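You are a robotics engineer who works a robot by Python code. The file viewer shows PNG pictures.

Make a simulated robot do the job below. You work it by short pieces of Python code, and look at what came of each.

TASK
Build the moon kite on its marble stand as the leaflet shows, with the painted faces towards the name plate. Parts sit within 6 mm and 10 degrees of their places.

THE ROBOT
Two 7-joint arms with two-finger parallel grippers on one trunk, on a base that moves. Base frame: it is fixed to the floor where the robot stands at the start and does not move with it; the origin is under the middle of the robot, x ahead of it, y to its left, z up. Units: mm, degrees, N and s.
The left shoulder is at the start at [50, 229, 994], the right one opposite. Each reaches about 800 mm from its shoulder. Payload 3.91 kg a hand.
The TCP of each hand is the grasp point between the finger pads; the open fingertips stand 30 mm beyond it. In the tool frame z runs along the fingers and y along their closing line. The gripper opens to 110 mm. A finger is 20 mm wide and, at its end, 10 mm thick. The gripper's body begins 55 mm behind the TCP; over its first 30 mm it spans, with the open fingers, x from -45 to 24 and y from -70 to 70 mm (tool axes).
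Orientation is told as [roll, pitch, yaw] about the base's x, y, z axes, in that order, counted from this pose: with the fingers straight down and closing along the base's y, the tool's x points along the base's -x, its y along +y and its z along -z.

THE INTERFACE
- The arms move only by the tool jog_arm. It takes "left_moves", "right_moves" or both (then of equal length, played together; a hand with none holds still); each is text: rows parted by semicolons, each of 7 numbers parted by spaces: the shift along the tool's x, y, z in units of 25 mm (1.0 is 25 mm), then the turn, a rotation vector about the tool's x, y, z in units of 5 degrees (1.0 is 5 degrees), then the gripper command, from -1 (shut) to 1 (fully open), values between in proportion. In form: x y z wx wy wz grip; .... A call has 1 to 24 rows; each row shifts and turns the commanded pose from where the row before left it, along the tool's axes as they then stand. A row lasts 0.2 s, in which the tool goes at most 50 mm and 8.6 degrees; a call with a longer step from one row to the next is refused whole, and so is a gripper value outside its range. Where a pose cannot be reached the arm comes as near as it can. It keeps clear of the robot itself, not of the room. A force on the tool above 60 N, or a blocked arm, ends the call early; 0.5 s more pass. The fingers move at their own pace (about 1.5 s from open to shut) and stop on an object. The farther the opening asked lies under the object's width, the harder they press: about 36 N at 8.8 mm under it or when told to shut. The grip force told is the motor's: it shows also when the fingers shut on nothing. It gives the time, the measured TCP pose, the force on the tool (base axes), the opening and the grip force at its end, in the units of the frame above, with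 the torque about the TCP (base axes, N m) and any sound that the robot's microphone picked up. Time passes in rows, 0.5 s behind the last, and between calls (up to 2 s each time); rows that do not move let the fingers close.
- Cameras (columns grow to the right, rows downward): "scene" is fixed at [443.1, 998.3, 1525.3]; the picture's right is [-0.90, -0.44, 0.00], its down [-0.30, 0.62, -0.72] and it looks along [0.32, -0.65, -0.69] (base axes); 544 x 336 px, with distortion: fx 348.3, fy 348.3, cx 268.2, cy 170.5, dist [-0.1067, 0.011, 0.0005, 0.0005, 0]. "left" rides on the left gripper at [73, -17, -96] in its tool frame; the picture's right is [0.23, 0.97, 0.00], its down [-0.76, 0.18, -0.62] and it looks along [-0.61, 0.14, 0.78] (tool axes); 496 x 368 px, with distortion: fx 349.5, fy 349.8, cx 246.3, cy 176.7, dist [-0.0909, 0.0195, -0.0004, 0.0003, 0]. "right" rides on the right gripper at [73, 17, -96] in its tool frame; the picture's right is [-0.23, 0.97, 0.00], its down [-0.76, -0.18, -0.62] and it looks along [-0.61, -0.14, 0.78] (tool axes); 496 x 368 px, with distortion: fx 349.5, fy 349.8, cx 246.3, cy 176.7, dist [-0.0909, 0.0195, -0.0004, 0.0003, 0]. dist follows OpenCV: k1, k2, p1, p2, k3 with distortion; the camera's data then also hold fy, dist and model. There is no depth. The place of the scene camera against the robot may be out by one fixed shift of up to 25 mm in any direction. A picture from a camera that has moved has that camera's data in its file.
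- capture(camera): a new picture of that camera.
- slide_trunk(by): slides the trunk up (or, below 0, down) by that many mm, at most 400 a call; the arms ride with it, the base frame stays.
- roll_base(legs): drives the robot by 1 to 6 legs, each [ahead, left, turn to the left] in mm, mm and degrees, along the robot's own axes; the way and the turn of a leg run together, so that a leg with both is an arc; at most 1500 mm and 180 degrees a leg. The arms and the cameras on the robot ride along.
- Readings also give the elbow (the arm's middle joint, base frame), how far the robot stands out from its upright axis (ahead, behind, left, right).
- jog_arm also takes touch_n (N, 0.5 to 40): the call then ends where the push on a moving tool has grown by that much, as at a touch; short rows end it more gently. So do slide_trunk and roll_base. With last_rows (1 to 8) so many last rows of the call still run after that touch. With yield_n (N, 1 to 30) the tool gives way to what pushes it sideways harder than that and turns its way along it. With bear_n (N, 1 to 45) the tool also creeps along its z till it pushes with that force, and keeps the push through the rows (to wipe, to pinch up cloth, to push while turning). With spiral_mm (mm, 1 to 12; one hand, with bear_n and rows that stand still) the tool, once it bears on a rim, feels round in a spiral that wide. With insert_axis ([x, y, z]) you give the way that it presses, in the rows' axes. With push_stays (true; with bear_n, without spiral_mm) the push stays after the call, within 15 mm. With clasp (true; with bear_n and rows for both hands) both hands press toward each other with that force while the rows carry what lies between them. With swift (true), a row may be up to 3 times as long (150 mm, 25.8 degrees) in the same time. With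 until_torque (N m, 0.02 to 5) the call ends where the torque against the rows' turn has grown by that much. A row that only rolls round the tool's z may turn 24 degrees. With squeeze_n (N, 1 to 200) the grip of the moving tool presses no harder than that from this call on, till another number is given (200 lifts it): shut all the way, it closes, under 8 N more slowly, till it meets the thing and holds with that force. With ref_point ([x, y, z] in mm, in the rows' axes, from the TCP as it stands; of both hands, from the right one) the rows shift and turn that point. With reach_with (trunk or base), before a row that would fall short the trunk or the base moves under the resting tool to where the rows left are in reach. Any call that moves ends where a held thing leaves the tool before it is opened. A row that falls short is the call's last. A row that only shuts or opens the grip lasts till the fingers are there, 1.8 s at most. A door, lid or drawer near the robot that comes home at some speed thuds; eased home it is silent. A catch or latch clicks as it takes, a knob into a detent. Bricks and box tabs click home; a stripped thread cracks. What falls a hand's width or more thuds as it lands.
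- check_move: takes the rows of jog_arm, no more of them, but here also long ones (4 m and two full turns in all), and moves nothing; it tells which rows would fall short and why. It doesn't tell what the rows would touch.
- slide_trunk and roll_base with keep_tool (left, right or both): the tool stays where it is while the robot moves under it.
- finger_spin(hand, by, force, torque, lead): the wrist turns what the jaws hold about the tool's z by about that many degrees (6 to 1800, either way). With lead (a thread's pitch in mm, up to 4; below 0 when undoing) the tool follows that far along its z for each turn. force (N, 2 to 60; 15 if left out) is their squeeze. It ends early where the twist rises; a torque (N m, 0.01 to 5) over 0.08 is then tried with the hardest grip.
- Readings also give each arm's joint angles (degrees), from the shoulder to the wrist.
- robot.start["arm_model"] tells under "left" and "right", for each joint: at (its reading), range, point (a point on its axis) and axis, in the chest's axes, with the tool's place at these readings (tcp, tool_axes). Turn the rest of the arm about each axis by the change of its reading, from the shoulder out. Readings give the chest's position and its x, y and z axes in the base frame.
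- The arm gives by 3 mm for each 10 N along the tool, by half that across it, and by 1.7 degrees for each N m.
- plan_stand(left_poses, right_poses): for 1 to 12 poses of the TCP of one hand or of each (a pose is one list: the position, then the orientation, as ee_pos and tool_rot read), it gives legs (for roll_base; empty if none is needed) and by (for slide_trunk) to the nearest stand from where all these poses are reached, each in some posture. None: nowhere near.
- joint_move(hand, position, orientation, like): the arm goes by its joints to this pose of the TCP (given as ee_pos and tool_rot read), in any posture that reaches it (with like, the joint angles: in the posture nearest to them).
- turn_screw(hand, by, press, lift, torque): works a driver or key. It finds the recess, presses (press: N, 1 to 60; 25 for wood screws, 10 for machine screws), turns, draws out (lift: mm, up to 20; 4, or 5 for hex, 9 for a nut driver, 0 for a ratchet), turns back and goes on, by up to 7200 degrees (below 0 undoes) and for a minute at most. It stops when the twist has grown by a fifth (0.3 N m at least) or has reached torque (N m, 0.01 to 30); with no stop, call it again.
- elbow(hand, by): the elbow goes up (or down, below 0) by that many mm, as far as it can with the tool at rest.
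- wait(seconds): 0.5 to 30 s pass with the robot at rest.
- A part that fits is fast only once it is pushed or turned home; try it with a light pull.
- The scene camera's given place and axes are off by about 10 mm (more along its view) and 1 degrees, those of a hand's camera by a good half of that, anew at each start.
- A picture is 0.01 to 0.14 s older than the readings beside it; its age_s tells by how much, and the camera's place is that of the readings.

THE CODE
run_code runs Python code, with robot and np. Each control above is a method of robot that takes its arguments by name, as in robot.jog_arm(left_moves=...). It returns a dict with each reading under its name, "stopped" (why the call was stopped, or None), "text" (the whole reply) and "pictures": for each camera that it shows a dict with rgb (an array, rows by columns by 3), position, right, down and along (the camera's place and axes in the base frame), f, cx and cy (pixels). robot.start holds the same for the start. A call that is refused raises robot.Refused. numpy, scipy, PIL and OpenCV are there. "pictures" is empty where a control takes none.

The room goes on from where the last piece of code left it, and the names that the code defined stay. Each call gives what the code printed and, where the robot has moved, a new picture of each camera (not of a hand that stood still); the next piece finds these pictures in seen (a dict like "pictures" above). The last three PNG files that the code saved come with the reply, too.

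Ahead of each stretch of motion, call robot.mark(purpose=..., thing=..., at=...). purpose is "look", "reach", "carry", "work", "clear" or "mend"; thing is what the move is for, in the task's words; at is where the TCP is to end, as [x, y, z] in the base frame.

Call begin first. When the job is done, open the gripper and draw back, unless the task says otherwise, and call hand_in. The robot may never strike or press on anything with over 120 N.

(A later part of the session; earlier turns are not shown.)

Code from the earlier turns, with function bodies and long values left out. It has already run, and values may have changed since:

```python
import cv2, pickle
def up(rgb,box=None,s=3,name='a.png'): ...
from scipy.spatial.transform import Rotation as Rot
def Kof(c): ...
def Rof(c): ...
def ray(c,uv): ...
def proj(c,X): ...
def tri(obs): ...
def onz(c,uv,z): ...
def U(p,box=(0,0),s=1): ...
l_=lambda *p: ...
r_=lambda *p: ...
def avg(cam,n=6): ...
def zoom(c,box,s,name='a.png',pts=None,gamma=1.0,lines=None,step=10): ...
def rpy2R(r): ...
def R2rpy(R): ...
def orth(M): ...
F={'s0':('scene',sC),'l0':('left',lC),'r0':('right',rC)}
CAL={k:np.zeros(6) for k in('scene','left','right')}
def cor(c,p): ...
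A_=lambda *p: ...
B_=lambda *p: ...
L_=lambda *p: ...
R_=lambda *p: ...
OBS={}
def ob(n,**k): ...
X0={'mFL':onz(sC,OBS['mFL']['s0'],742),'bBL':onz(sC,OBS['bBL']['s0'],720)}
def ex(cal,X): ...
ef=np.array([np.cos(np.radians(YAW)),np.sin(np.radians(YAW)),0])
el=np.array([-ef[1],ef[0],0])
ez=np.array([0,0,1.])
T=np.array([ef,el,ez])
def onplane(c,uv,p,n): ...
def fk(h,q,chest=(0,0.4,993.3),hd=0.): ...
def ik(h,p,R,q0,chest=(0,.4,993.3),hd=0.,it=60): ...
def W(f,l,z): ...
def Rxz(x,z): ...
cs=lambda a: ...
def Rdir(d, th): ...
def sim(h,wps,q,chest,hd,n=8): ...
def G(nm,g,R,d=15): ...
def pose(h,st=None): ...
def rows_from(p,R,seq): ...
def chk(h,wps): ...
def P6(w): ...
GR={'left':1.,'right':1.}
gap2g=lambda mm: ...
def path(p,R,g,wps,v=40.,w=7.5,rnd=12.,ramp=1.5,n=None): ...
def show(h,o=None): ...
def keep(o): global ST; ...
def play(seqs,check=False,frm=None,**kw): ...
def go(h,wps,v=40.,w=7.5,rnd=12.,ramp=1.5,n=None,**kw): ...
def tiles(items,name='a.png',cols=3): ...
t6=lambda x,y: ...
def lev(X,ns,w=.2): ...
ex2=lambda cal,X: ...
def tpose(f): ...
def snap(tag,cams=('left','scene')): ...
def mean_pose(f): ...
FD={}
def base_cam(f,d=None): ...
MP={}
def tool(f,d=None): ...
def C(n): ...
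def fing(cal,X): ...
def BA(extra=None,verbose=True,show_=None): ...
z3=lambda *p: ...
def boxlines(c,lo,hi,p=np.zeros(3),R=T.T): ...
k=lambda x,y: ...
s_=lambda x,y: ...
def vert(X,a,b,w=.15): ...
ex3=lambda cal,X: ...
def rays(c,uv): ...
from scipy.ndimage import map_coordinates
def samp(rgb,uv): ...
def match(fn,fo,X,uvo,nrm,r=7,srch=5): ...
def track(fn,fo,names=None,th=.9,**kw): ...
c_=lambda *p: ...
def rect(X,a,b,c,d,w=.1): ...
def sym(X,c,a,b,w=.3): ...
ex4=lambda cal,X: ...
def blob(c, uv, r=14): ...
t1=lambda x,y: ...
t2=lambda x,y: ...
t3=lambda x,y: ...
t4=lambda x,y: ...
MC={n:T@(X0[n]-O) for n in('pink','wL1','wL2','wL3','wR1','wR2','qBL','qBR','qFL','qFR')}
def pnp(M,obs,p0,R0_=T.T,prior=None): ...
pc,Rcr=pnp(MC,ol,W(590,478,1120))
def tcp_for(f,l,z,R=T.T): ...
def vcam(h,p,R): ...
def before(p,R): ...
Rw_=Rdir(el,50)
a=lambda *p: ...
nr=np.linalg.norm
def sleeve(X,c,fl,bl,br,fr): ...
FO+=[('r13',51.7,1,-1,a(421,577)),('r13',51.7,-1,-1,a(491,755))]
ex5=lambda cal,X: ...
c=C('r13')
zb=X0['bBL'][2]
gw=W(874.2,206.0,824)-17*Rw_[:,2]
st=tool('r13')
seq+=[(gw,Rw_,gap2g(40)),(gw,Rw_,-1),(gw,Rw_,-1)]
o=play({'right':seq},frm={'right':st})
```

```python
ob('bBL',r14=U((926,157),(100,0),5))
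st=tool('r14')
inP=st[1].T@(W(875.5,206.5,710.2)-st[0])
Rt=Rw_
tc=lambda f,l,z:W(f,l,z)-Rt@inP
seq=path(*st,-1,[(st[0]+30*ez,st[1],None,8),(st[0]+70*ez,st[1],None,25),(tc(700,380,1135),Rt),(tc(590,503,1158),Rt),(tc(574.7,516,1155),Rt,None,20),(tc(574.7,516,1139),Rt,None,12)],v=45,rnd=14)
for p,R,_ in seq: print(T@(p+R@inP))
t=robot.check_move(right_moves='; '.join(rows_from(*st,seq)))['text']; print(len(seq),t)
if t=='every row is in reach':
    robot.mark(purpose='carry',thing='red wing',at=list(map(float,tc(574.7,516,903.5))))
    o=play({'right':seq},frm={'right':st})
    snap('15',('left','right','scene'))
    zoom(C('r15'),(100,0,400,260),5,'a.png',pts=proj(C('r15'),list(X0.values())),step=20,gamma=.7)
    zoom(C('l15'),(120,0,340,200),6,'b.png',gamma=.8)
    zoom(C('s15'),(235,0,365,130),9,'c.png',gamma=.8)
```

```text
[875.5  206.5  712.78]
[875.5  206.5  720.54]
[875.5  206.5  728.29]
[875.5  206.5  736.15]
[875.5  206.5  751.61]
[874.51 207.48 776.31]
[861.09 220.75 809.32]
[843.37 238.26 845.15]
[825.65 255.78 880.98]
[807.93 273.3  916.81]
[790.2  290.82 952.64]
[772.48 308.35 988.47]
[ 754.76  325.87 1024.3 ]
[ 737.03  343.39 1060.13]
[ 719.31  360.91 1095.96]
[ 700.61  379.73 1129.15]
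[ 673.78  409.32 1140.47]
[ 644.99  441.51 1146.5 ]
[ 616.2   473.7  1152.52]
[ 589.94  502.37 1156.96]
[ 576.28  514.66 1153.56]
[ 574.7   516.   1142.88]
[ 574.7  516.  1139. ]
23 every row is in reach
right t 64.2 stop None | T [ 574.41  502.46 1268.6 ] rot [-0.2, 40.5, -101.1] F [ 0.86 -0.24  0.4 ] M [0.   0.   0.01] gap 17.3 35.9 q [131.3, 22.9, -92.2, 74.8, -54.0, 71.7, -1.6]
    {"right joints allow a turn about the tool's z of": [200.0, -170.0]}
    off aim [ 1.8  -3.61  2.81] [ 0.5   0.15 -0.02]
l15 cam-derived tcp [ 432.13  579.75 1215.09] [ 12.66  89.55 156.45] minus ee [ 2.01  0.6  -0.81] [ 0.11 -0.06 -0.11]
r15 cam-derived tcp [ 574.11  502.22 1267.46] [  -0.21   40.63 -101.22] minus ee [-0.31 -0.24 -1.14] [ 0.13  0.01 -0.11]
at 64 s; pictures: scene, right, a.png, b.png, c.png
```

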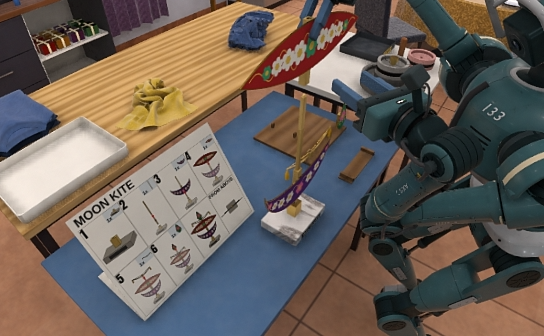

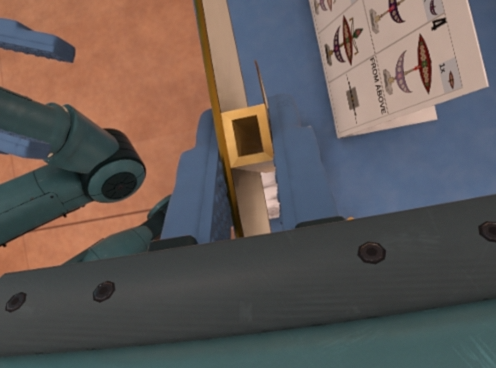

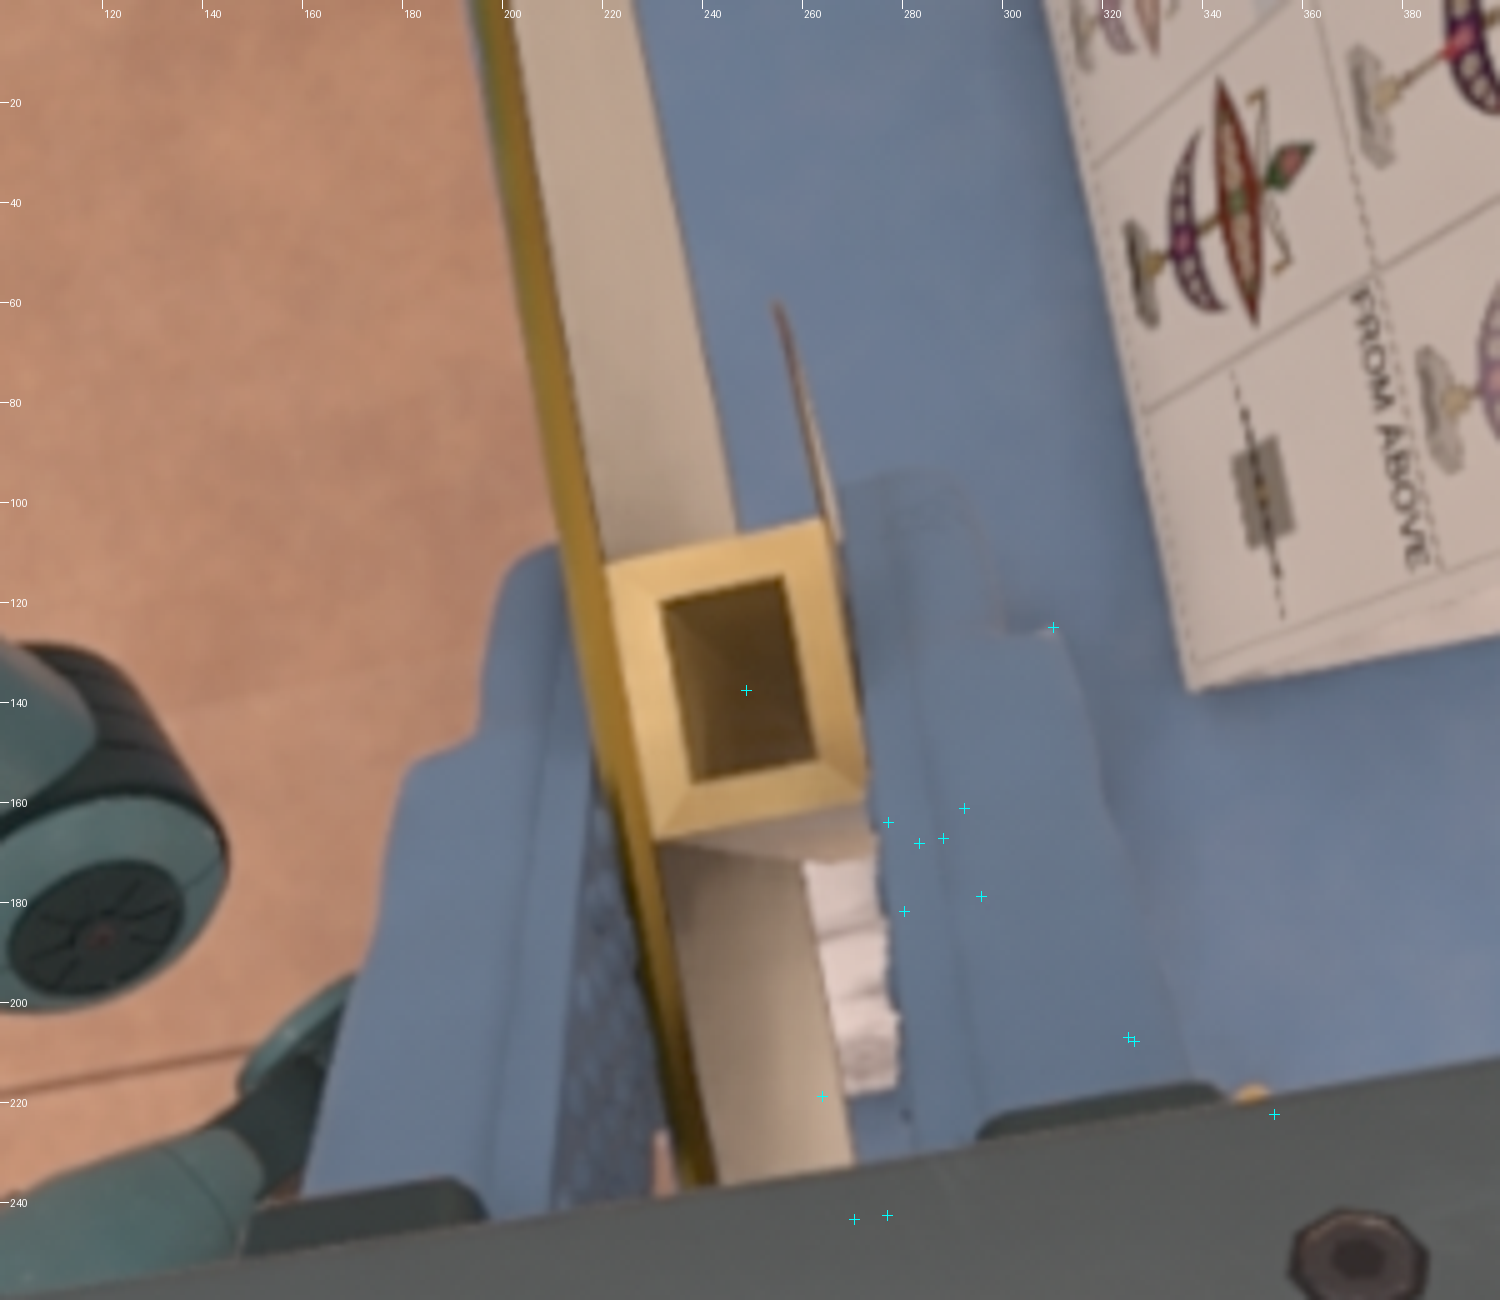

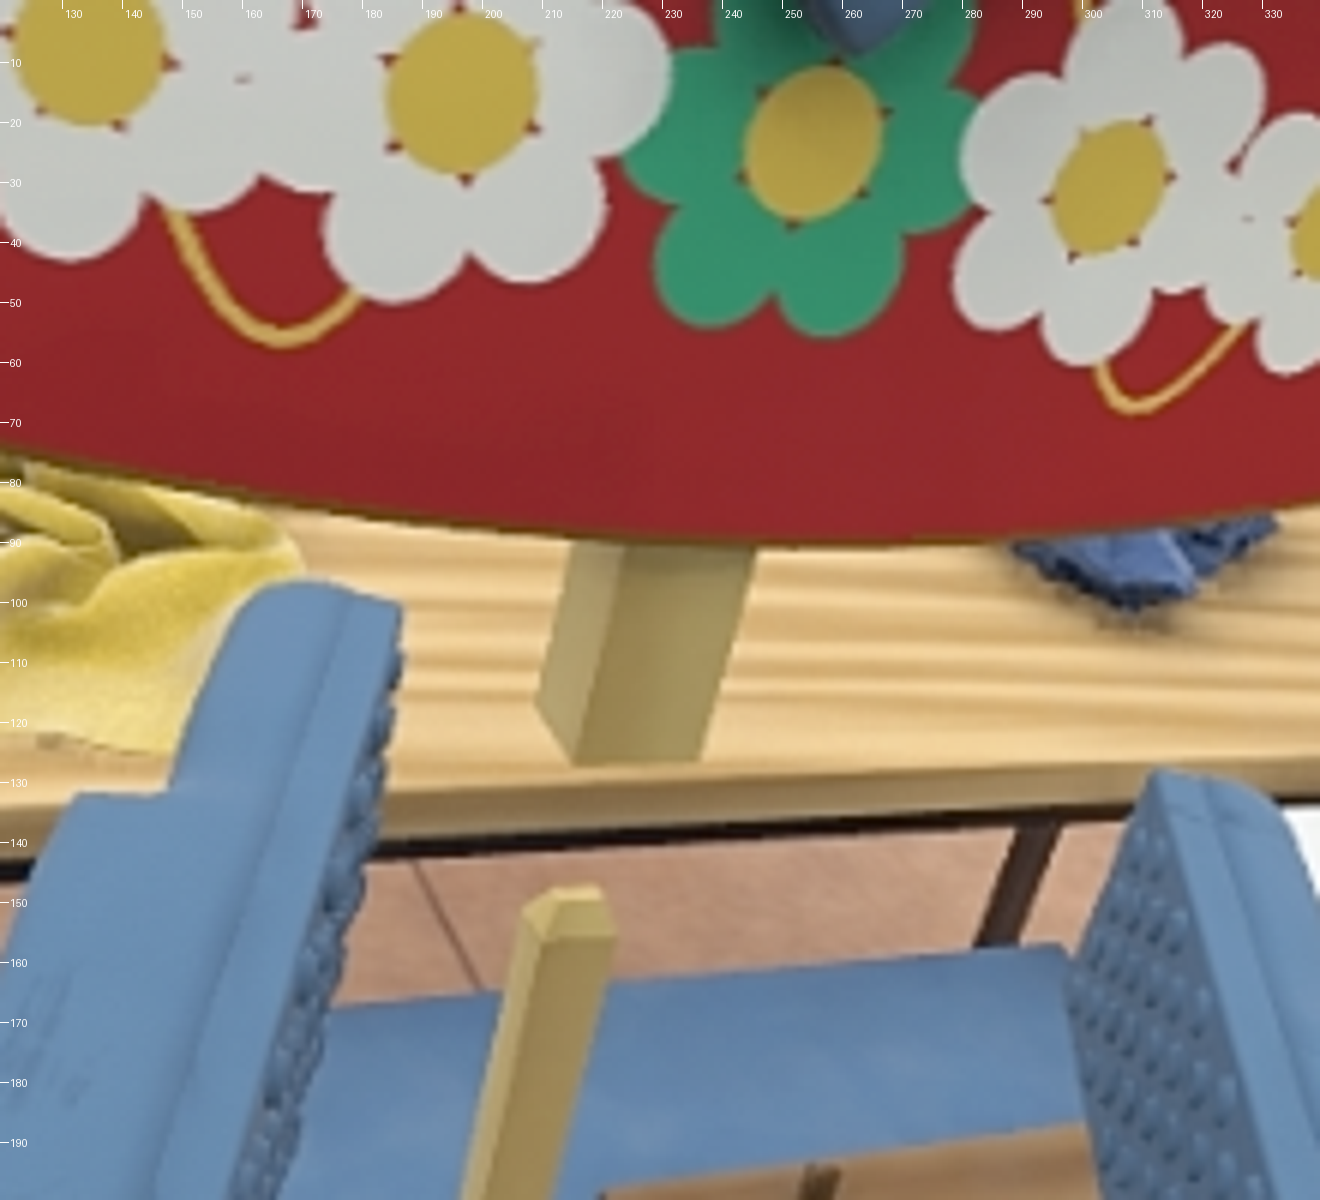

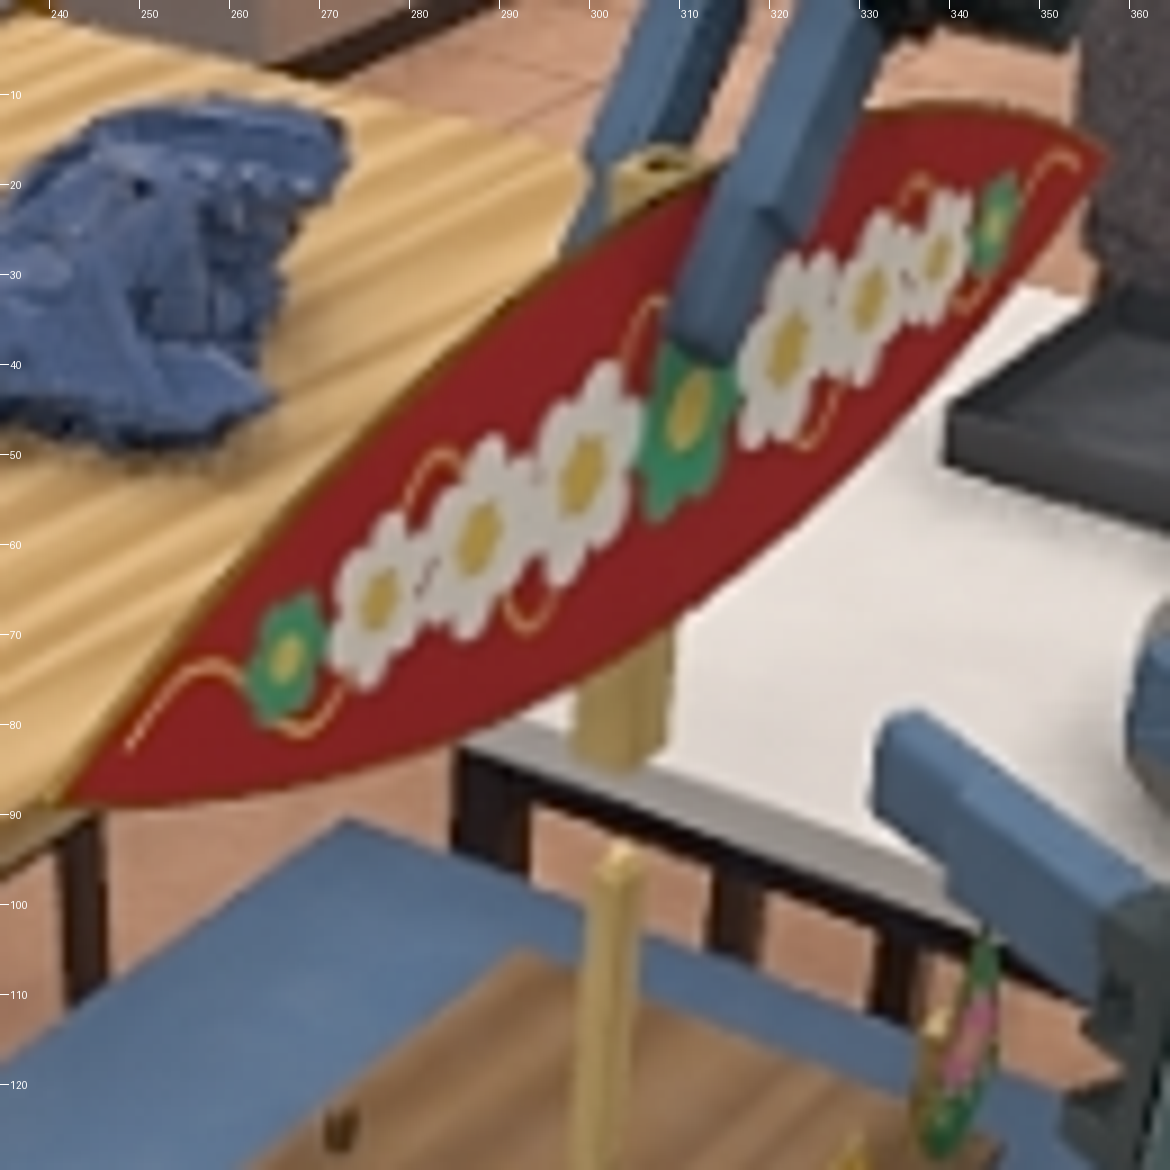

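```python
def same(fn,fo): MP[fn]=MP[fo]; FD[fn]=FD[fo]
same('l15','l12'); same('l14','l12')
print(match('l15','l12',X0['bBL'],OBS['bBL']['l12'],ez),OBS['bBL']['l12'])
b=lambda *p:U(p,(120,0),6); c_=lambda *p:U(p,(235,0),9); a=lambda *p:U(p,(100,0),5); d=lambda *p:U(p,(170,100),7)
MW={n:[-10.4,y,87.3] for n,y in dict(gC=0,gL1=41.6,gL2=80.2,gL3=113.2,gL4=142.8,gR1=-41.6,gR2=-80.2,gR3=-113.2,gR4=-142.8).items()}
def sleeveM(H): return dict(bFL=[-7.6,9.6,0],bBL=[7.6,9.6,0],bFR=[-7.6,-9.6,0],bBR=[7.6,-9.6,0],tFL=[-7.6,9.6,H],tBL=[7.6,9.6,H],tFR=[-7.6,-9.6,H],tBR=[7.6,-9.6,H],iBL=[4.35,6.35,H],iBR=[4.35,-6.35,H],iFR=[-4.35,-6.35,H],iFL=[-4.35,6.35,H],top=[0,0,H])
MW.update(sleeveM(136.3))
ol=[('l15',n,blob(C('l15'),b(*p),20),.6) for n,p in dict(gC=(814,143),gL1=(462,93),gR1=(1109,187)).items()]+[('l15','bFL',b(573,768),.3),('l15','bBL',b(532,702),.3),('l15','bFR',b(701,764),.3)]
os_=[('s15',n,blob(C('s15'),c_(*p),6),.4) for n,p in dict(gC=(688,408),gL1=(582,477),gL2=(477,541),gL3=(380,599),gL4=(287,657),gR1=(787,349),gR2=(872,299),gR3=(939,258)).items()]
or_=[('r15',n,a(*p),1.) for n,p in dict(iFL=(659,601),iBL=(783,574),iBR=(818,757),iFR=(692,786)).items()]
pnp(MW,ol,W(575,516,1140)); pw,Rwg=pnp(MW,ol+os_,W(575,516,1140)); pw2,Rwg2=pnp(MW,ol+os_+or_,W(575,516,1140))
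p,R=tool('r15'); print('from grip',T@(p+R@inP))
MS=dict(FL=[-4,6,-6],BL=[4,6,-6],FR=[-4,-6,-6],top=[0,0,0])
ps,_=pnp(MS,[('l14','FL',d(284,395),.3),('l14','BL',d(256,362),.3),('l14','FR',d(371,391),.3),('l14','top',d(322,341),.3),('s15','top',c_(621,852),.4)],W(574.7,516,1120),prior=[5,5,5,.1,.1,.1])
print('spine at z', [T@onz(C('l14'),d(284,395),z)-[-4,6,0] for z in(1113,1114,1115,1116)])
ln=lambda f:boxlines(C(f),(-7.6,-9.6,0),(7.6,9.6,136.3),pw,Rwg)+boxlines(C(f),(-4,-6,-200),(4,6,-6),ps)
tiles([(C('s15'),(285,60,325,125),14,dict(lines=ln('s15'))),(C('l15'),(180,90,260,220),7,dict(lines=ln('l15')))],'a.png')
```

```text
(array([219.23, 198.85]), np.float64(0.5125456118793468)) (219.33333333333334, 199.0)
origin [ 578.83  511.52 1142.52] rot [ 0.15 -1.51 -1.12] sd [0.81 0.49 0.53 0.25 0.45 0.62] 
 res [ 0.22 -0.63  0.38  0.92  0.58 -1.01 -1.03 -0.83  1.93  1.29 -1.57 -0.08]
origin [ 577.14  512.54 1143.56] rot [ 1.23 -0.55 -0.11] sd [0.43 0.27 0.24 0.12 0.22 0.19] 
 res [ 2.99 -3.21  4.17 -3.39  1.79 -2.23 -0.65 -1.12  0.95  1.6  -1.46  0.07 -0.64  2.02 -0.59  2.28 -1.24  2.7  -0.66  2.31 -0.97  2.48 -1.01  2.62
 -0.52  2.21 -0.75  2.47]
origin [ 576.84  512.7  1143.71] rot [ 1.11 -0.4  -0.07] sd [0.34 0.21 0.16 0.1  0.16 0.18] 
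 res [ 2.48 -3.68  3.46 -3.66  1.46 -2.86 -0.68 -0.91  0.83  1.89 -1.39  0.12 -0.76  1.97 -0.7   2.36 -1.36  2.9  -0.77  2.62 -1.07  2.9  -1.12  2.46
 -0.63  1.94 -0.85  2.12 -0.56  0.08  0.13  0.02  0.22  1.2  -0.28  0.49]
from grip [ 576.01  513.52 1141.34]
origin [ 570.8  516.4 1121.9] rot [-0.    0.01  0.01] sd [1.23 0.69 0.99 0.1  0.1  0.1 ] 
 res [-1.5   1.95  1.21 -1.1  -0.15  0.56  0.81 -2.03 -0.23  2.28 -0.78  0.08  0.38 -0.01  0.06  0.07]
spine at z [array([ 575.1 ,  513.82, 1113.  ]), array([ 573.87,  514.47, 1114.  ]), array([ 572.64,  515.12, 1115.  ]), array([ 571.41,  515.77, 1116.  ])]
at 64 s; pictures: a.png
```

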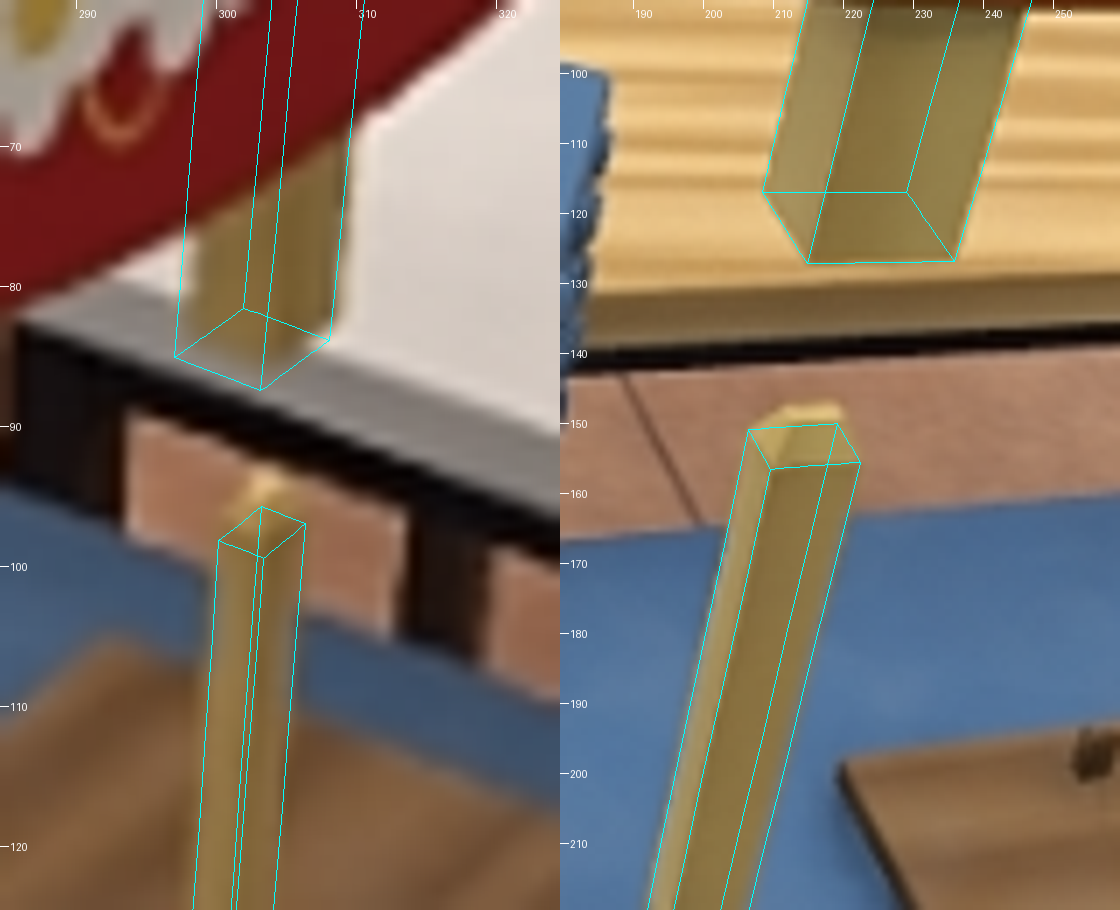

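```python
def edge_pts(f,A,B,n=12,w=2.0):
    c=C(f); P=np.linspace(A,B,n); u=proj(c,P); t=u[-1]-u[0]; t/=nr(t); nn=np.array([-t[1],t[0]]); out=[]
    s=np.arange(-w,w+.01,.1)
    for k in range(n):
        v=np.stack([map_coordinates(c['rgb'][...,j].astype(float),(u[k]+s[:,None]*nn)[:,::-1].T,order=3) for j in range(3)],1)
        gd=nr(np.gradient(v,axis=0),axis=1); i=gd.argmax()
        if 2<i<len(s)-3 and gd[i]>1.5:
            m=np.clip(gd-.5*gd[i],0,None); out.append((k/(n-1),u[k]+nn*(m@s/m.sum()),nn))
    return out
RB={}  # name: (model, point obs, edge obs, prior)
def rb(name,M,obs,p,R=T.T,edges=(),extra=None):
    E=[]
    for f,A,B,w in edges:
        A,B=np.array(A,float),np.array(B,float)
        E+=[(f,A+t*(B-A),uv,nn) for t,uv,nn in edge_pts(f,p+R@A,p+R@B,6,w)]
    RB[name]=(M,obs,E,extra); OBS[name+'_p']={};OBS[name+'_r']={}
    X0[name+'_p']=p; X0[name+'_r']=np.degrees(Rot.from_matrix(R@T).as_rotvec())
def rbpose(name,X=None):
    X=X or X0; return X[name+'_p'],cv2.Rodrigues(np.radians(X[name+'_r']))[0]@T.T
def rbres(cal,X,D,only=None):
    r=[];cc={}
    def cam(f):
        f=ALIAS.get(f,f)
        if f not in cc: cc[f]=cor(base_cam(f,D.get(f)),cal[F[f][0]])
        return cc[f]
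    for name,(M,obs,E,xt) in RB.items():
        if only and name!=only: continue
        p,R=rbpose(name,X)
        for f,n,uv,s in obs: r+=list((proj(cam(f),p+R@np.array(M[n]))[0]-uv)/s)
        for f,A,uv,nn in E: r.append((proj(cam(f),p+R@A)[0]-uv)@nn/.3)
        if xt: r+=list(xt(p,R,X))
    return r
ALIAS={'l14':'l12','l15':'l12'}
def BA(extra=None,show_=()):
    names=[n for n in OBS if len(OBS[n])>=2 or n in X0]
    for n in names:
        if n not in X0: X0[n]=tri([(C(f),uv) for f,uv in OBS[n].items()])[0]
    cams=list(CAL); fs={f:[n for n in names if f in OBS[n]] for f in F}; fs={f:v for f,v in fs.items() if v}
    used=set(fs)|{ALIAS.get(o[0],o[0]) for v in RB.values() for o in v[1]+v[2]}
    hf=[f for f in F if f in used and F[f][0]!='scene']; o=18+6*len(hf)
    def un(v): return {c:v[6*i:6*i+6] for i,c in enumerate(cams)},{f:v[18+6*i:24+6*i] for i,f in enumerate(hf)},{n:v[o+3*i:o+3+3*i] for i,n in enumerate(names)}
    def res(v):
        cal,D,X=un(v); r=[]
        for f,ns in fs.items():
            r+=list(((proj(cor(base_cam(f,D.get(f)),cal[F[f][0]]),[X[n] for n in ns])-[OBS[n][f] for n in ns])/0.3).ravel())
        for f in hf: r+=list(D[f]/[.5,.5,.5,.07,.07,.07])
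        r+=list(cal['scene']/[10,10,14,.6,.6,.6])
        for c in('left','right'): r+=list(cal[c]/[3,3,4,.35,.35,.35])
        return np.array(r+list(extra(cal,X))+rbres(cal,X,D))
    v=np.concatenate([CAL[c] for c in cams]+[FD.get(f,np.zeros(6)) for f in hf]+[X0[n] for n in names])
    for it in range(2):
        r0=res(v); J=np.stack([(res(v+1e-4*e)-r0)/1e-4 for e in np.eye(len(v))],1); w=1/np.sqrt(1+(r0/2)**2)
        Hs=J.T@(w[:,None]*J)+1e-6*np.eye(len(v)); v=v-np.linalg.solve(Hs,J.T@(w*r0))
    cal,D,X=un(v); CAL.update(cal); X0.update(X); FD.update(D); sc_,sD,sX=un(np.sqrt(np.diag(np.linalg.inv(Hs))))
    r0=res(v); print('chi2',r0@r0,'dof',len(r0)-len(v),cal)
    for n in show_: print(n,T@X[n],sX[n])
rb('cres8',MC,[('l8','iBL',t1(225,186),.3),('l8','iBR',t1(502,243),.3),('l8','iFR',t1(484,423),.3),('l8','iFL',t1(196,365),.3),('l8','wL2',(54.53,175.84),.5),('l8','wL1',(133.88,196.22),.5),('l8','wR2',(372.5,232.19),.5),('l8','wR3',(435.32,234.92),.5),('s8','wL3',(279.82,77.41),.3),('s8','wL2',(287.81,78.79),.3),('s8','wL1',(297.85,76.4),.3),('s8','pink',(309.53,69.66),.3),('s8','wR1',(320.69,59.99),.3)],pc,Rcr)
rb('wing15',MW,ol+os_+or_,pw2,Rwg2,[('s15',[7.6,9.6,16],[7.6,9.6,26],2),('s15',[-7.6,-9.6,3],[-7.6,-9.6,30],2)])
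foot=lambda p,R,X:(p+R@[0,0,-346]-((X['hBL']+X['hFL'])/2-6.4*el))/[.3,.3,2]
rb('spine15',MS,[('l14','FL',d(284,395),.3),('l14','BL',d(256,362),.5),('l14','FR',d(371,391),.3)],W(573,515.3,1120.8),T.T,[('s15',[4,6,-25],[4,6,-100],2),('s15',[-4,-6,-25],[-4,-6,-100],2),('l14',[4,6,-20],[4,6,-120],2.5),('l14',[-4,-6,-20],[-4,-6,-120],2.5)],foot)
import time; t0=time.time()
BA(ex5,['wing15_p','wing15_r','spine15_p','spine15_r','bowS','headfl','headtip']); print(time.time()-t0)
for n in RB: print(n,np.array(rbres(CAL,X0,FD,n)))
p,R=tool('r15'); print(T@p,T@np.degrees(Rot.from_matrix(R@Rw_.T).as_rotvec()))
```

```text
chi2 276.91552278243614 dof 365 {'scene': array([-10.17,  10.6 ,   6.78,  -0.25,   0.25,   0.27]), 'left': array([-0.17, -1.68, -0.83,  0.05,  0.31, -0.5 ]), 'right': array([-2.64,  4.01, -5.32, -0.13,  0.36,  0.39])}
wing15_p [ 578.1   511.75 1142.82] [0.45 0.45 0.47]
wing15_r [ 0.65 -0.99 -0.22] [0.16 0.2  0.2 ]
spine15_p [ 572.69  514.88 1120.59] [0.57 0.6  0.67]
spine15_r [ 0.22 -0.4   0.18] [0.12 0.11 1.69]
bowS [675.81 266.06 736.44] [0.31 0.32 0.46]
headfl [664.94  55.58 771.03] [0.86 0.49 1.19]
headtip [666.87  54.97 827.41] [0.52 0.43 0.69]
2.3720340728759766
cres8 [ 0.36  0.3   0.05  0.16 -1.29 -0.71  0.63  0.2  -0.35 -0.    0.11 -0.61  1.46 -0.17 -1.02  0.24  0.4   0.5   0.14  0.13  0.27 -0.72  0.21  0.17
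  0.6  -0.2 ]
wing15 [ 1.14 -1.32  2.23 -0.12  0.29 -1.47 -0.78 -0.26  1.14  2.25 -1.76  0.31  0.21 -0.43  0.16  0.04 -0.6   0.66 -0.1   0.45 -0.47  0.79 -0.05 -0.02
  0.55 -0.61  0.4  -0.49 -0.24 -0.17  0.2  -0.17  0.11  0.67 -0.15 -0.12 -1.27  0.94  2.29  0.57 -0.4  -0.6  -0.92 -1.35 -0.79 -0.1 ]
spine15 [-0.36  1.09  1.44 -1.15  0.48 -0.22  0.07 -0.81  0.19 -0.01  0.94 -2.57  0.22  0.38  0.11  0.06 -0.78 -0.11 -1.1   0.34  0.24  0.02  2.81  0.64
 -0.13  0.3  -0.04 -0.04 -0.08 -0.07]
[ 574.19  502.2  1268.06] [ 0.57  0.16 -0.08]
at 64 s; pictures: none, as the robot has not moved
```

```python
pw,Rwg=rbpose('wing15')
c=C('r15')
tiles([(c,(235,140,290,195),12,dict(lines=boxlines(c,(-7.6,-9.6,0),(7.6,9.6,136.3),pw,Rwg))),(c,(235,140,290,195),12),(C('r14'),(235,140,290,195),12)],'a.png')
print('plate lower edge',[T@onz(c,a(*p),pw[2]+z) for p,z in[((735,530),45),((803,880),45)]])
c=C('r13'); print('r13 lower edge',[T@onz(c,a(*p),710+z) for p,z in[((689,230),47),((773,660),45)]])
print('lower edge height',T@onplane(C('l15'),b(705,549),pw-10*ef,ef))
```

```text
plate lower edge [array([ 568.22,  542.92, 1187.82]), array([ 568.57,  500.09, 1187.82])]
r13 lower edge [array([867.62, 253.75, 757.  ]), array([867.76, 189.21, 755.  ])]
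lower edge height [ 568.1   511.08 1177.15]
at 64 s; pictures: a.png
```

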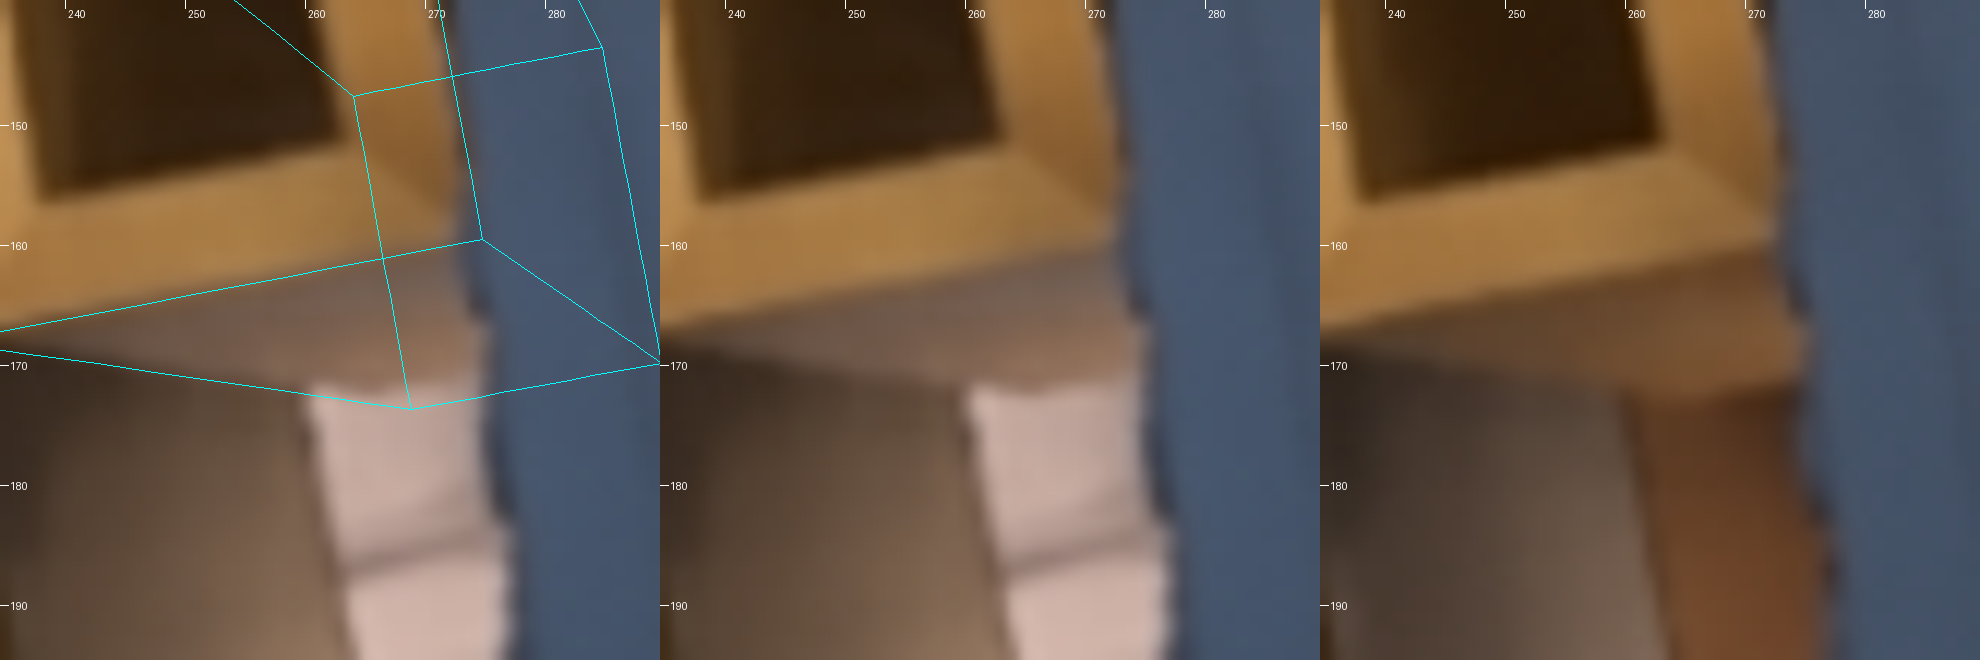

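```python
M,obs,E,xt=RB['wing15']
obs=[(f,n,uv,s*(3 if f=='l15' and n[0]=='g' else 1)) for f,n,uv,s in obs]+[('r15','bFR',(265.3,172.4),.4)]
RB['wing15']=(M,obs,E,xt)
BA(ex5); BA(ex5,['wing15_p','wing15_r','spine15_p','spine15_r'])
for n in RB: print(n,np.array(rbres(CAL,X0,FD,n)))
p,R=tool('r15'); print(T@p,T@np.degrees(Rot.from_matrix(R@Rw_.T).as_rotvec()),'grip based',T@(p+R@inP))
```

```text
chi2 269.4013577646195 dof 367 {'scene': array([-8.9 ,  9.17,  6.31, -0.32,  0.19,  0.28]), 'left': array([-0.15, -1.56, -0.99,  0.06,  0.31, -0.52]), 'right': array([-2.73,  4.05, -5.51, -0.14,  0.39,  0.38])}
chi2 269.3130716777407 dof 367 {'scene': array([-8.85,  9.11,  6.28, -0.32,  0.19,  0.28]), 'left': array([-0.15, -1.56, -1.  ,  0.06,  0.31, -0.52]), 'right': array([-2.73,  4.05, -5.52, -0.14,  0.39,  0.38])}
wing15_p [ 576.31  512.96 1143.71] [0.41 0.44 0.48]
wing15_r [ 1.16 -0.18  0.1 ] [0.13 0.15 0.21]
spine15_p [ 571.58  515.76 1121.18] [0.57 0.61 0.68]
spine15_r [ 0.06 -0.56  0.21] [0.12 0.11 1.69]
cres8 [ 0.39  0.26  0.2   0.13 -1.13 -0.66  0.67  0.24 -0.74  0.04 -0.09 -0.57  1.61 -0.17 -0.8   0.25  0.17  0.86 -0.08  0.43  0.07 -0.48  0.03  0.33
  0.42 -0.1 ]
wing15 [ 0.86 -1.34  1.25 -1.36  0.45 -1.06 -0.33 -0.68  0.95  2.3  -1.09  0.3  -0.19 -0.45 -0.05 -0.27 -0.64  0.09 -0.02 -0.35 -0.3  -0.22 -0.65  0.24
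 -0.25 -0.1  -0.57  0.23 -0.68 -0.36 -0.07 -0.45  0.11  0.57 -0.3  -0.09  0.95  0.3  -0.85  1.34  2.66  0.91  0.25 -0.02 -0.42 -0.93 -0.44  0.17]
spine15 [-0.44  1.19  1.36 -1.19  0.6  -0.21  0.11 -0.76  0.24  0.04  0.99 -2.51  0.21  0.38  0.12  0.19 -0.68 -0.03 -1.03  0.39  0.28 -0.1   2.69  0.52
 -0.25  0.19 -0.15 -0.03 -0.05  0.12]
[ 574.34  502.31 1268.16] [ 0.55  0.12 -0.08] grip based [ 576.16  513.45 1141.47]
at 64 s; pictures: none, as the robot has not moved
```

```python
st=tool('r15'); pw,Rwg=rbpose('wing15')
inP=st[1].T@(pw-0.8*ez-st[0]); inR=st[1].T@Rwg
Rl=Rot.from_rotvec(np.radians(-.35*el)).as_matrix()@T.T
line=lambda z:(np.interp(z,[775,1120],[574.8,571.9]),np.interp(z,[775,1120],[516.1,515.7]),z)
zs=[1136,1132,1128,1125,1122,1119,1116,1112,1105]+list(np.linspace(1090,918,9))+[910,905,902,899,896]
seq=[(*tcp_for(574,514.4,1140,orth(Rl+Rwg)),-1)]+[(*tcp_for(*line(z),Rl),-1) for z in zs]
o=play({'right':seq},frm={'right':st},touch_n=7)
snap('16',('left','right','scene')); same('l16','l12')
p,R=tool('r16'); print('mouth',T@(p+R@inP))
zoom(C('l16'),(100,0,400,290),4,'a.png',gamma=.8,step=20)
zoom(C('s16'),(225,50,385,250),6,'b.png',gamma=.8)
```

```text
right t 75.6 stop stopped in row 24 (right hand): the force on the tool changed by as much as was asked; the commanded pose now lies on the row's line, as far along as the tool got | T [ 571.43  507.38 1029.1 ] rot [0.4, 39.2, -100.8] F [ 0.02 -0.1   2.2 ] M [ 0.03 -0.05  0.02] gap 17.3 36.1 q [116.6, 30.1, -108.4, 103.7, -76.7, 42.1, 12.2]
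    {"right joints allow a turn about the tool's z of": [210.0, -180.0], 'stopped in row 24 (right hand)': "the force on the tool changed by as much as was asked; the commanded pose now lies on the row's line, as far along as the tool got"}
    off aim [-0.   -0.46  7.67] [-0.19 -0.26  0.08]
l16 cam-derived tcp [ 431.84  579.67 1215.11] [ 12.84  89.56 156.62] minus ee [ 1.9   0.66 -0.89] [0.1  0.03 0.08]
r16 cam-derived tcp [ 571.27  507.37 1027.81] [   0.27   39.26 -100.82] minus ee [-0.15 -0.01 -1.29] [0.06 0.1  0.06]
mouth [574.15 515.15 903.01]
at 76 s; pictures: scene, right, a.png, b.png
```

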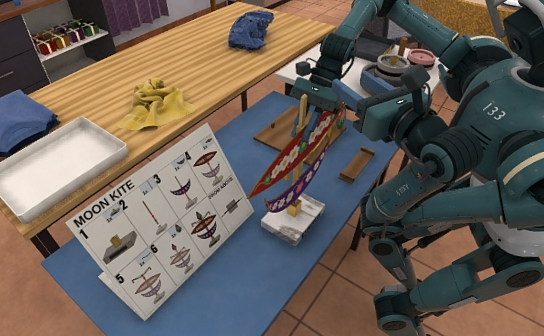

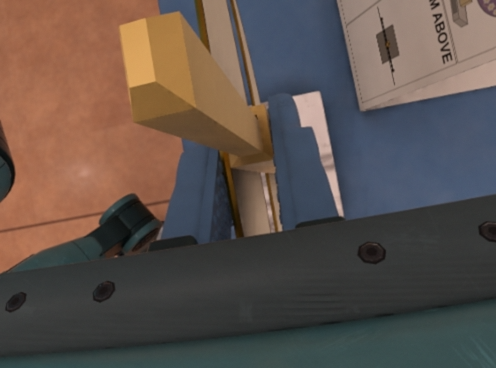

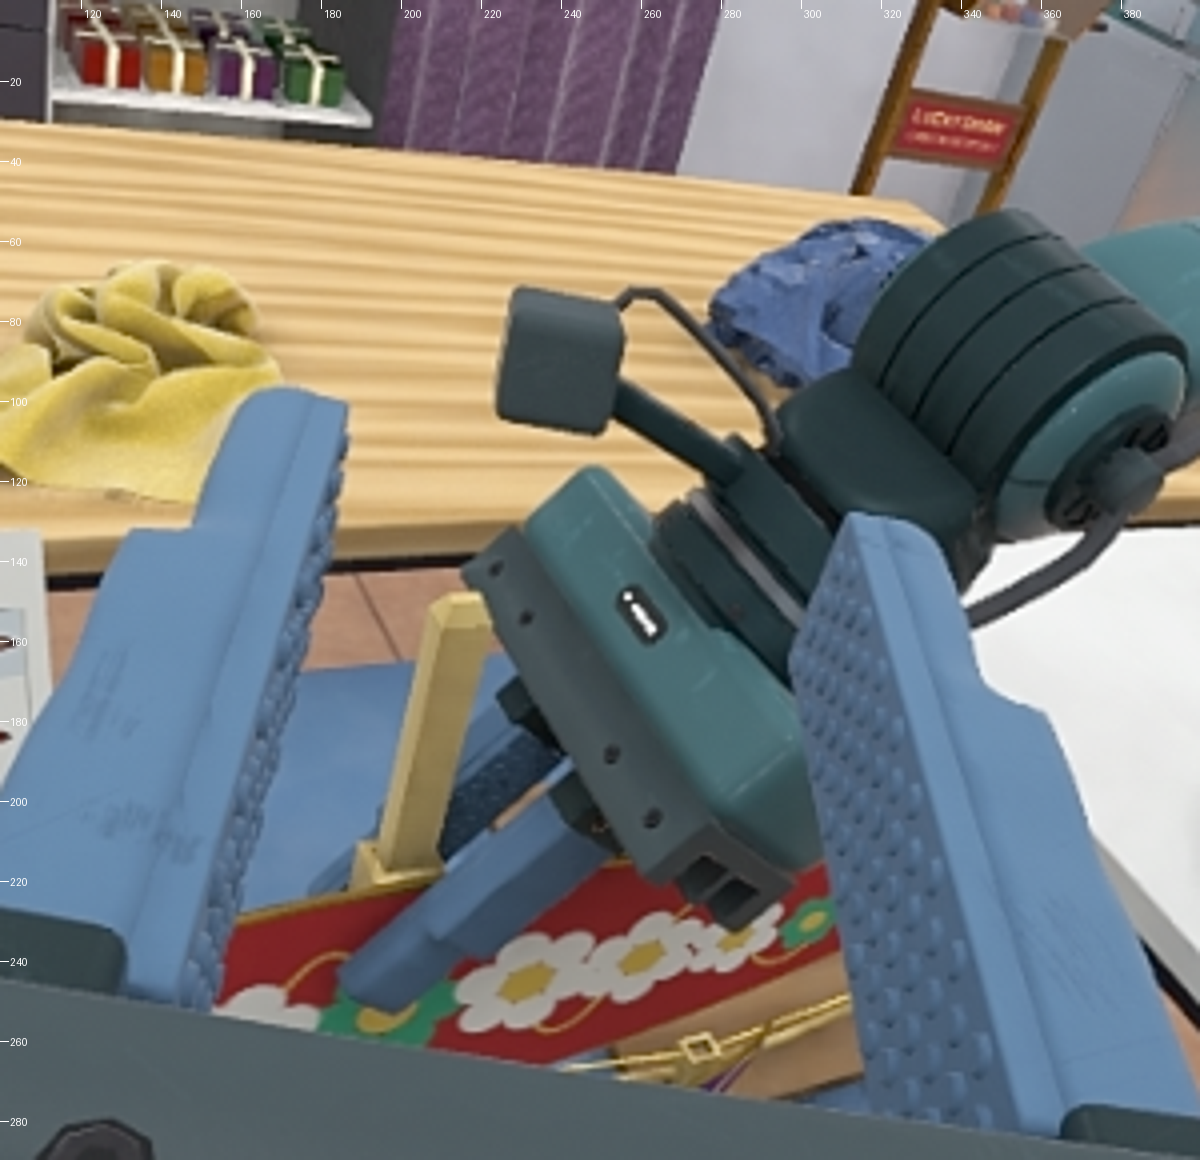

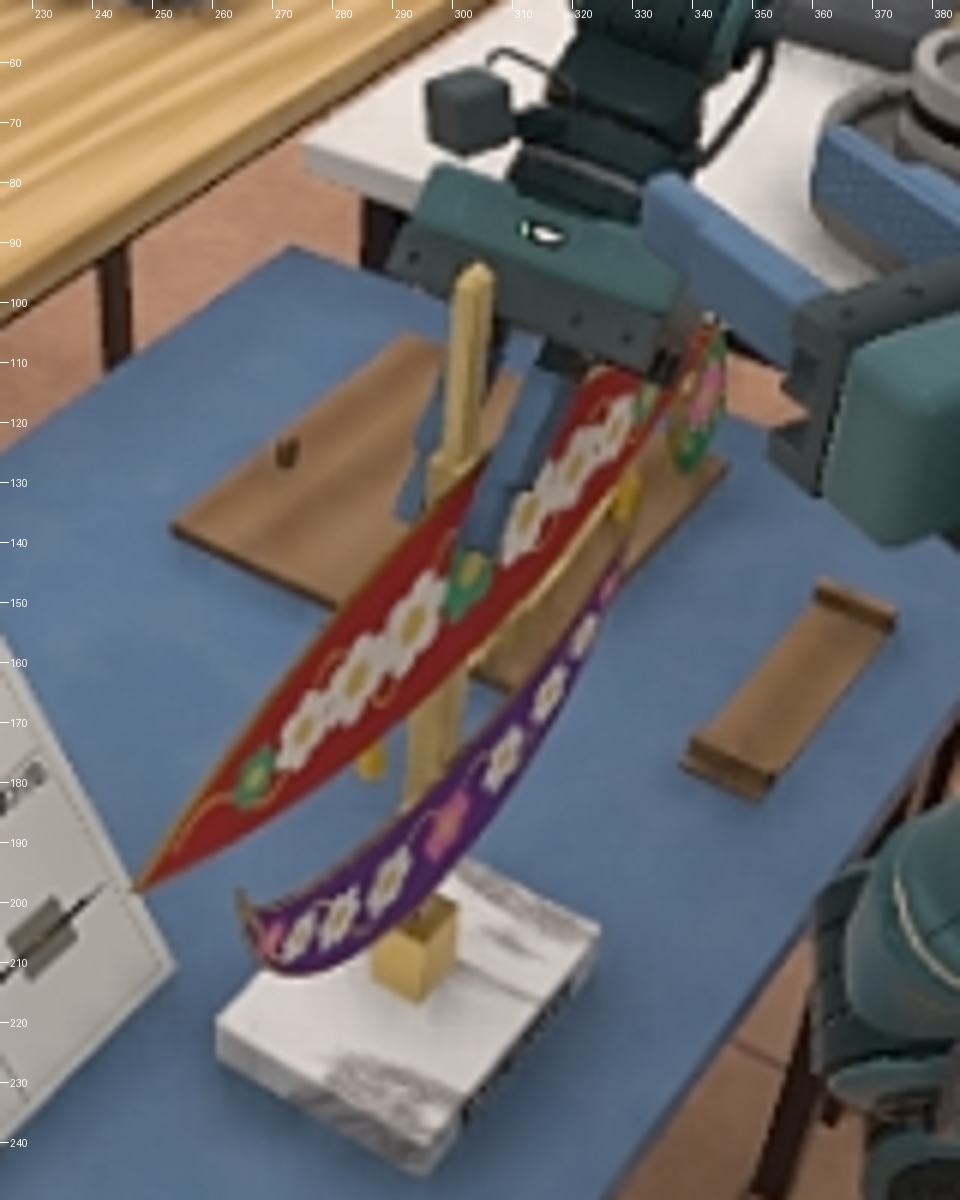

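```python
st=tool('r16'); op=gap2g(42)
Rbw=Rdir(el,65); gb=W(675.8,265.5,728)-20*Rbw[:,2]
seq=path(*st,op,[(st[0]-70*st[1][:,2],st[1],None,30),(W(685,360,1075),orth(st[1]+Rbw)),(W(680,250,860),Rbw),(gb-35*Rbw[:,2],Rbw),(gb,Rbw,None,16)],v=45,rnd=15)
for p,R,_ in seq: print(T@(p+30*R[:,2]))
t=robot.check_move(right_moves='; '.join(rows_from(*st,seq)))['text']; print(len(seq),t)
if t=='every row is in reach':
    robot.mark(purpose='clear',thing='red wing',at=list(map(float,st[0])))
    o=play({'right':[(*st,op)]},frm={'right':st})
    robot.mark(purpose='reach',thing='bow with tassels',at=list(map(float,gb)))
    o=play({'right':seq},frm={'right':st}); print(T@o['right_elbow'])
    snap('17',('left','right','scene')); same('l17','l12')
    zoom(C('r17'),(0,0,496,280),3,'a.png',pts=proj(C('r17'),[X0[n] for n in('bowS','bFL','bowL')]+[tool('r17')[0]+tool('r17')[1]@[0,0,20]+8.4*ez]),step=20,gamma=.7)
    zoom(C('l17'),(170,130,310,280),8,'b.png',gamma=.8)
```

```text
[ 571.44  520.24 1012.71]
[ 571.31  501.9  1035.17]
[ 574.46  482.38 1055.07]
[ 600.8   454.51 1056.83]
[ 632.98  424.52 1054.05]
[ 665.01  394.55 1051.1 ]
[ 683.94  368.38 1033.8 ]
[683.81 347.78 995.59]
[682.89 327.38 956.54]
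[681.98 306.99 917.51]
[681.07 286.58 878.48]
[680.07 267.29 839.18]
[678.17 259.31 796.95]
[676.19 256.34 756.79]
[675.8  261.01 737.64]
[675.8  267.55 723.61]
[675.8  269.73 718.94]
17 every row is in reach
right t 76.4 stop None | T [ 570.72  506.84 1028.4 ] rot [0.3, 39.2, -100.8] F [ 0.53 -0.1  -0.3 ] M [-0.01 -0.03  0.02] gap 42.2 0.0 q [116.5, 30.1, -108.4, 103.7, -76.7, 42.0, 12.3]
    {'left_mean force': [0.0, -0.02, -0.12], 'right_mean force': [-0.04, 0.24, 0.24], "right joints allow a turn about the tool's z of": [210.0, -180.0]}
    off aim [-0.63 -0.54 -0.06] [-0.03  0.03  0.03]
right t 80.1 stop None | T [673.89 256.78 744.8 ] rot [0.0, 25.0, -101.1] F [0.04 0.82 0.  ] M [ 0.01 -0.01  0.01] gap 42.2 0.0 q [88.6, 60.3, -122.6, 101.2, -85.8, 33.5, -25.2]
    {"right joints allow a turn about the tool's z of": [200.0, -140.0]}
    off aim [-1.91 -0.26 -1.33] [-0.   -0.   -0.15]
[ 583.23  -57.46 1080.3 ]
l17 cam-derived tcp [ 432.01  579.83 1215.09] [ 13.35  89.54 157.15] minus ee [ 1.99  0.7  -0.81] [0.1  0.05 0.1 ]
r17 cam-derived tcp [673.13 257.32 746.  ] [  -0.05   24.9  -101.11] minus ee [-0.76  0.54  1.2 ] [-0.1   0.05  0.01]
at 80 s; pictures: scene, right, a.png, b.png
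```

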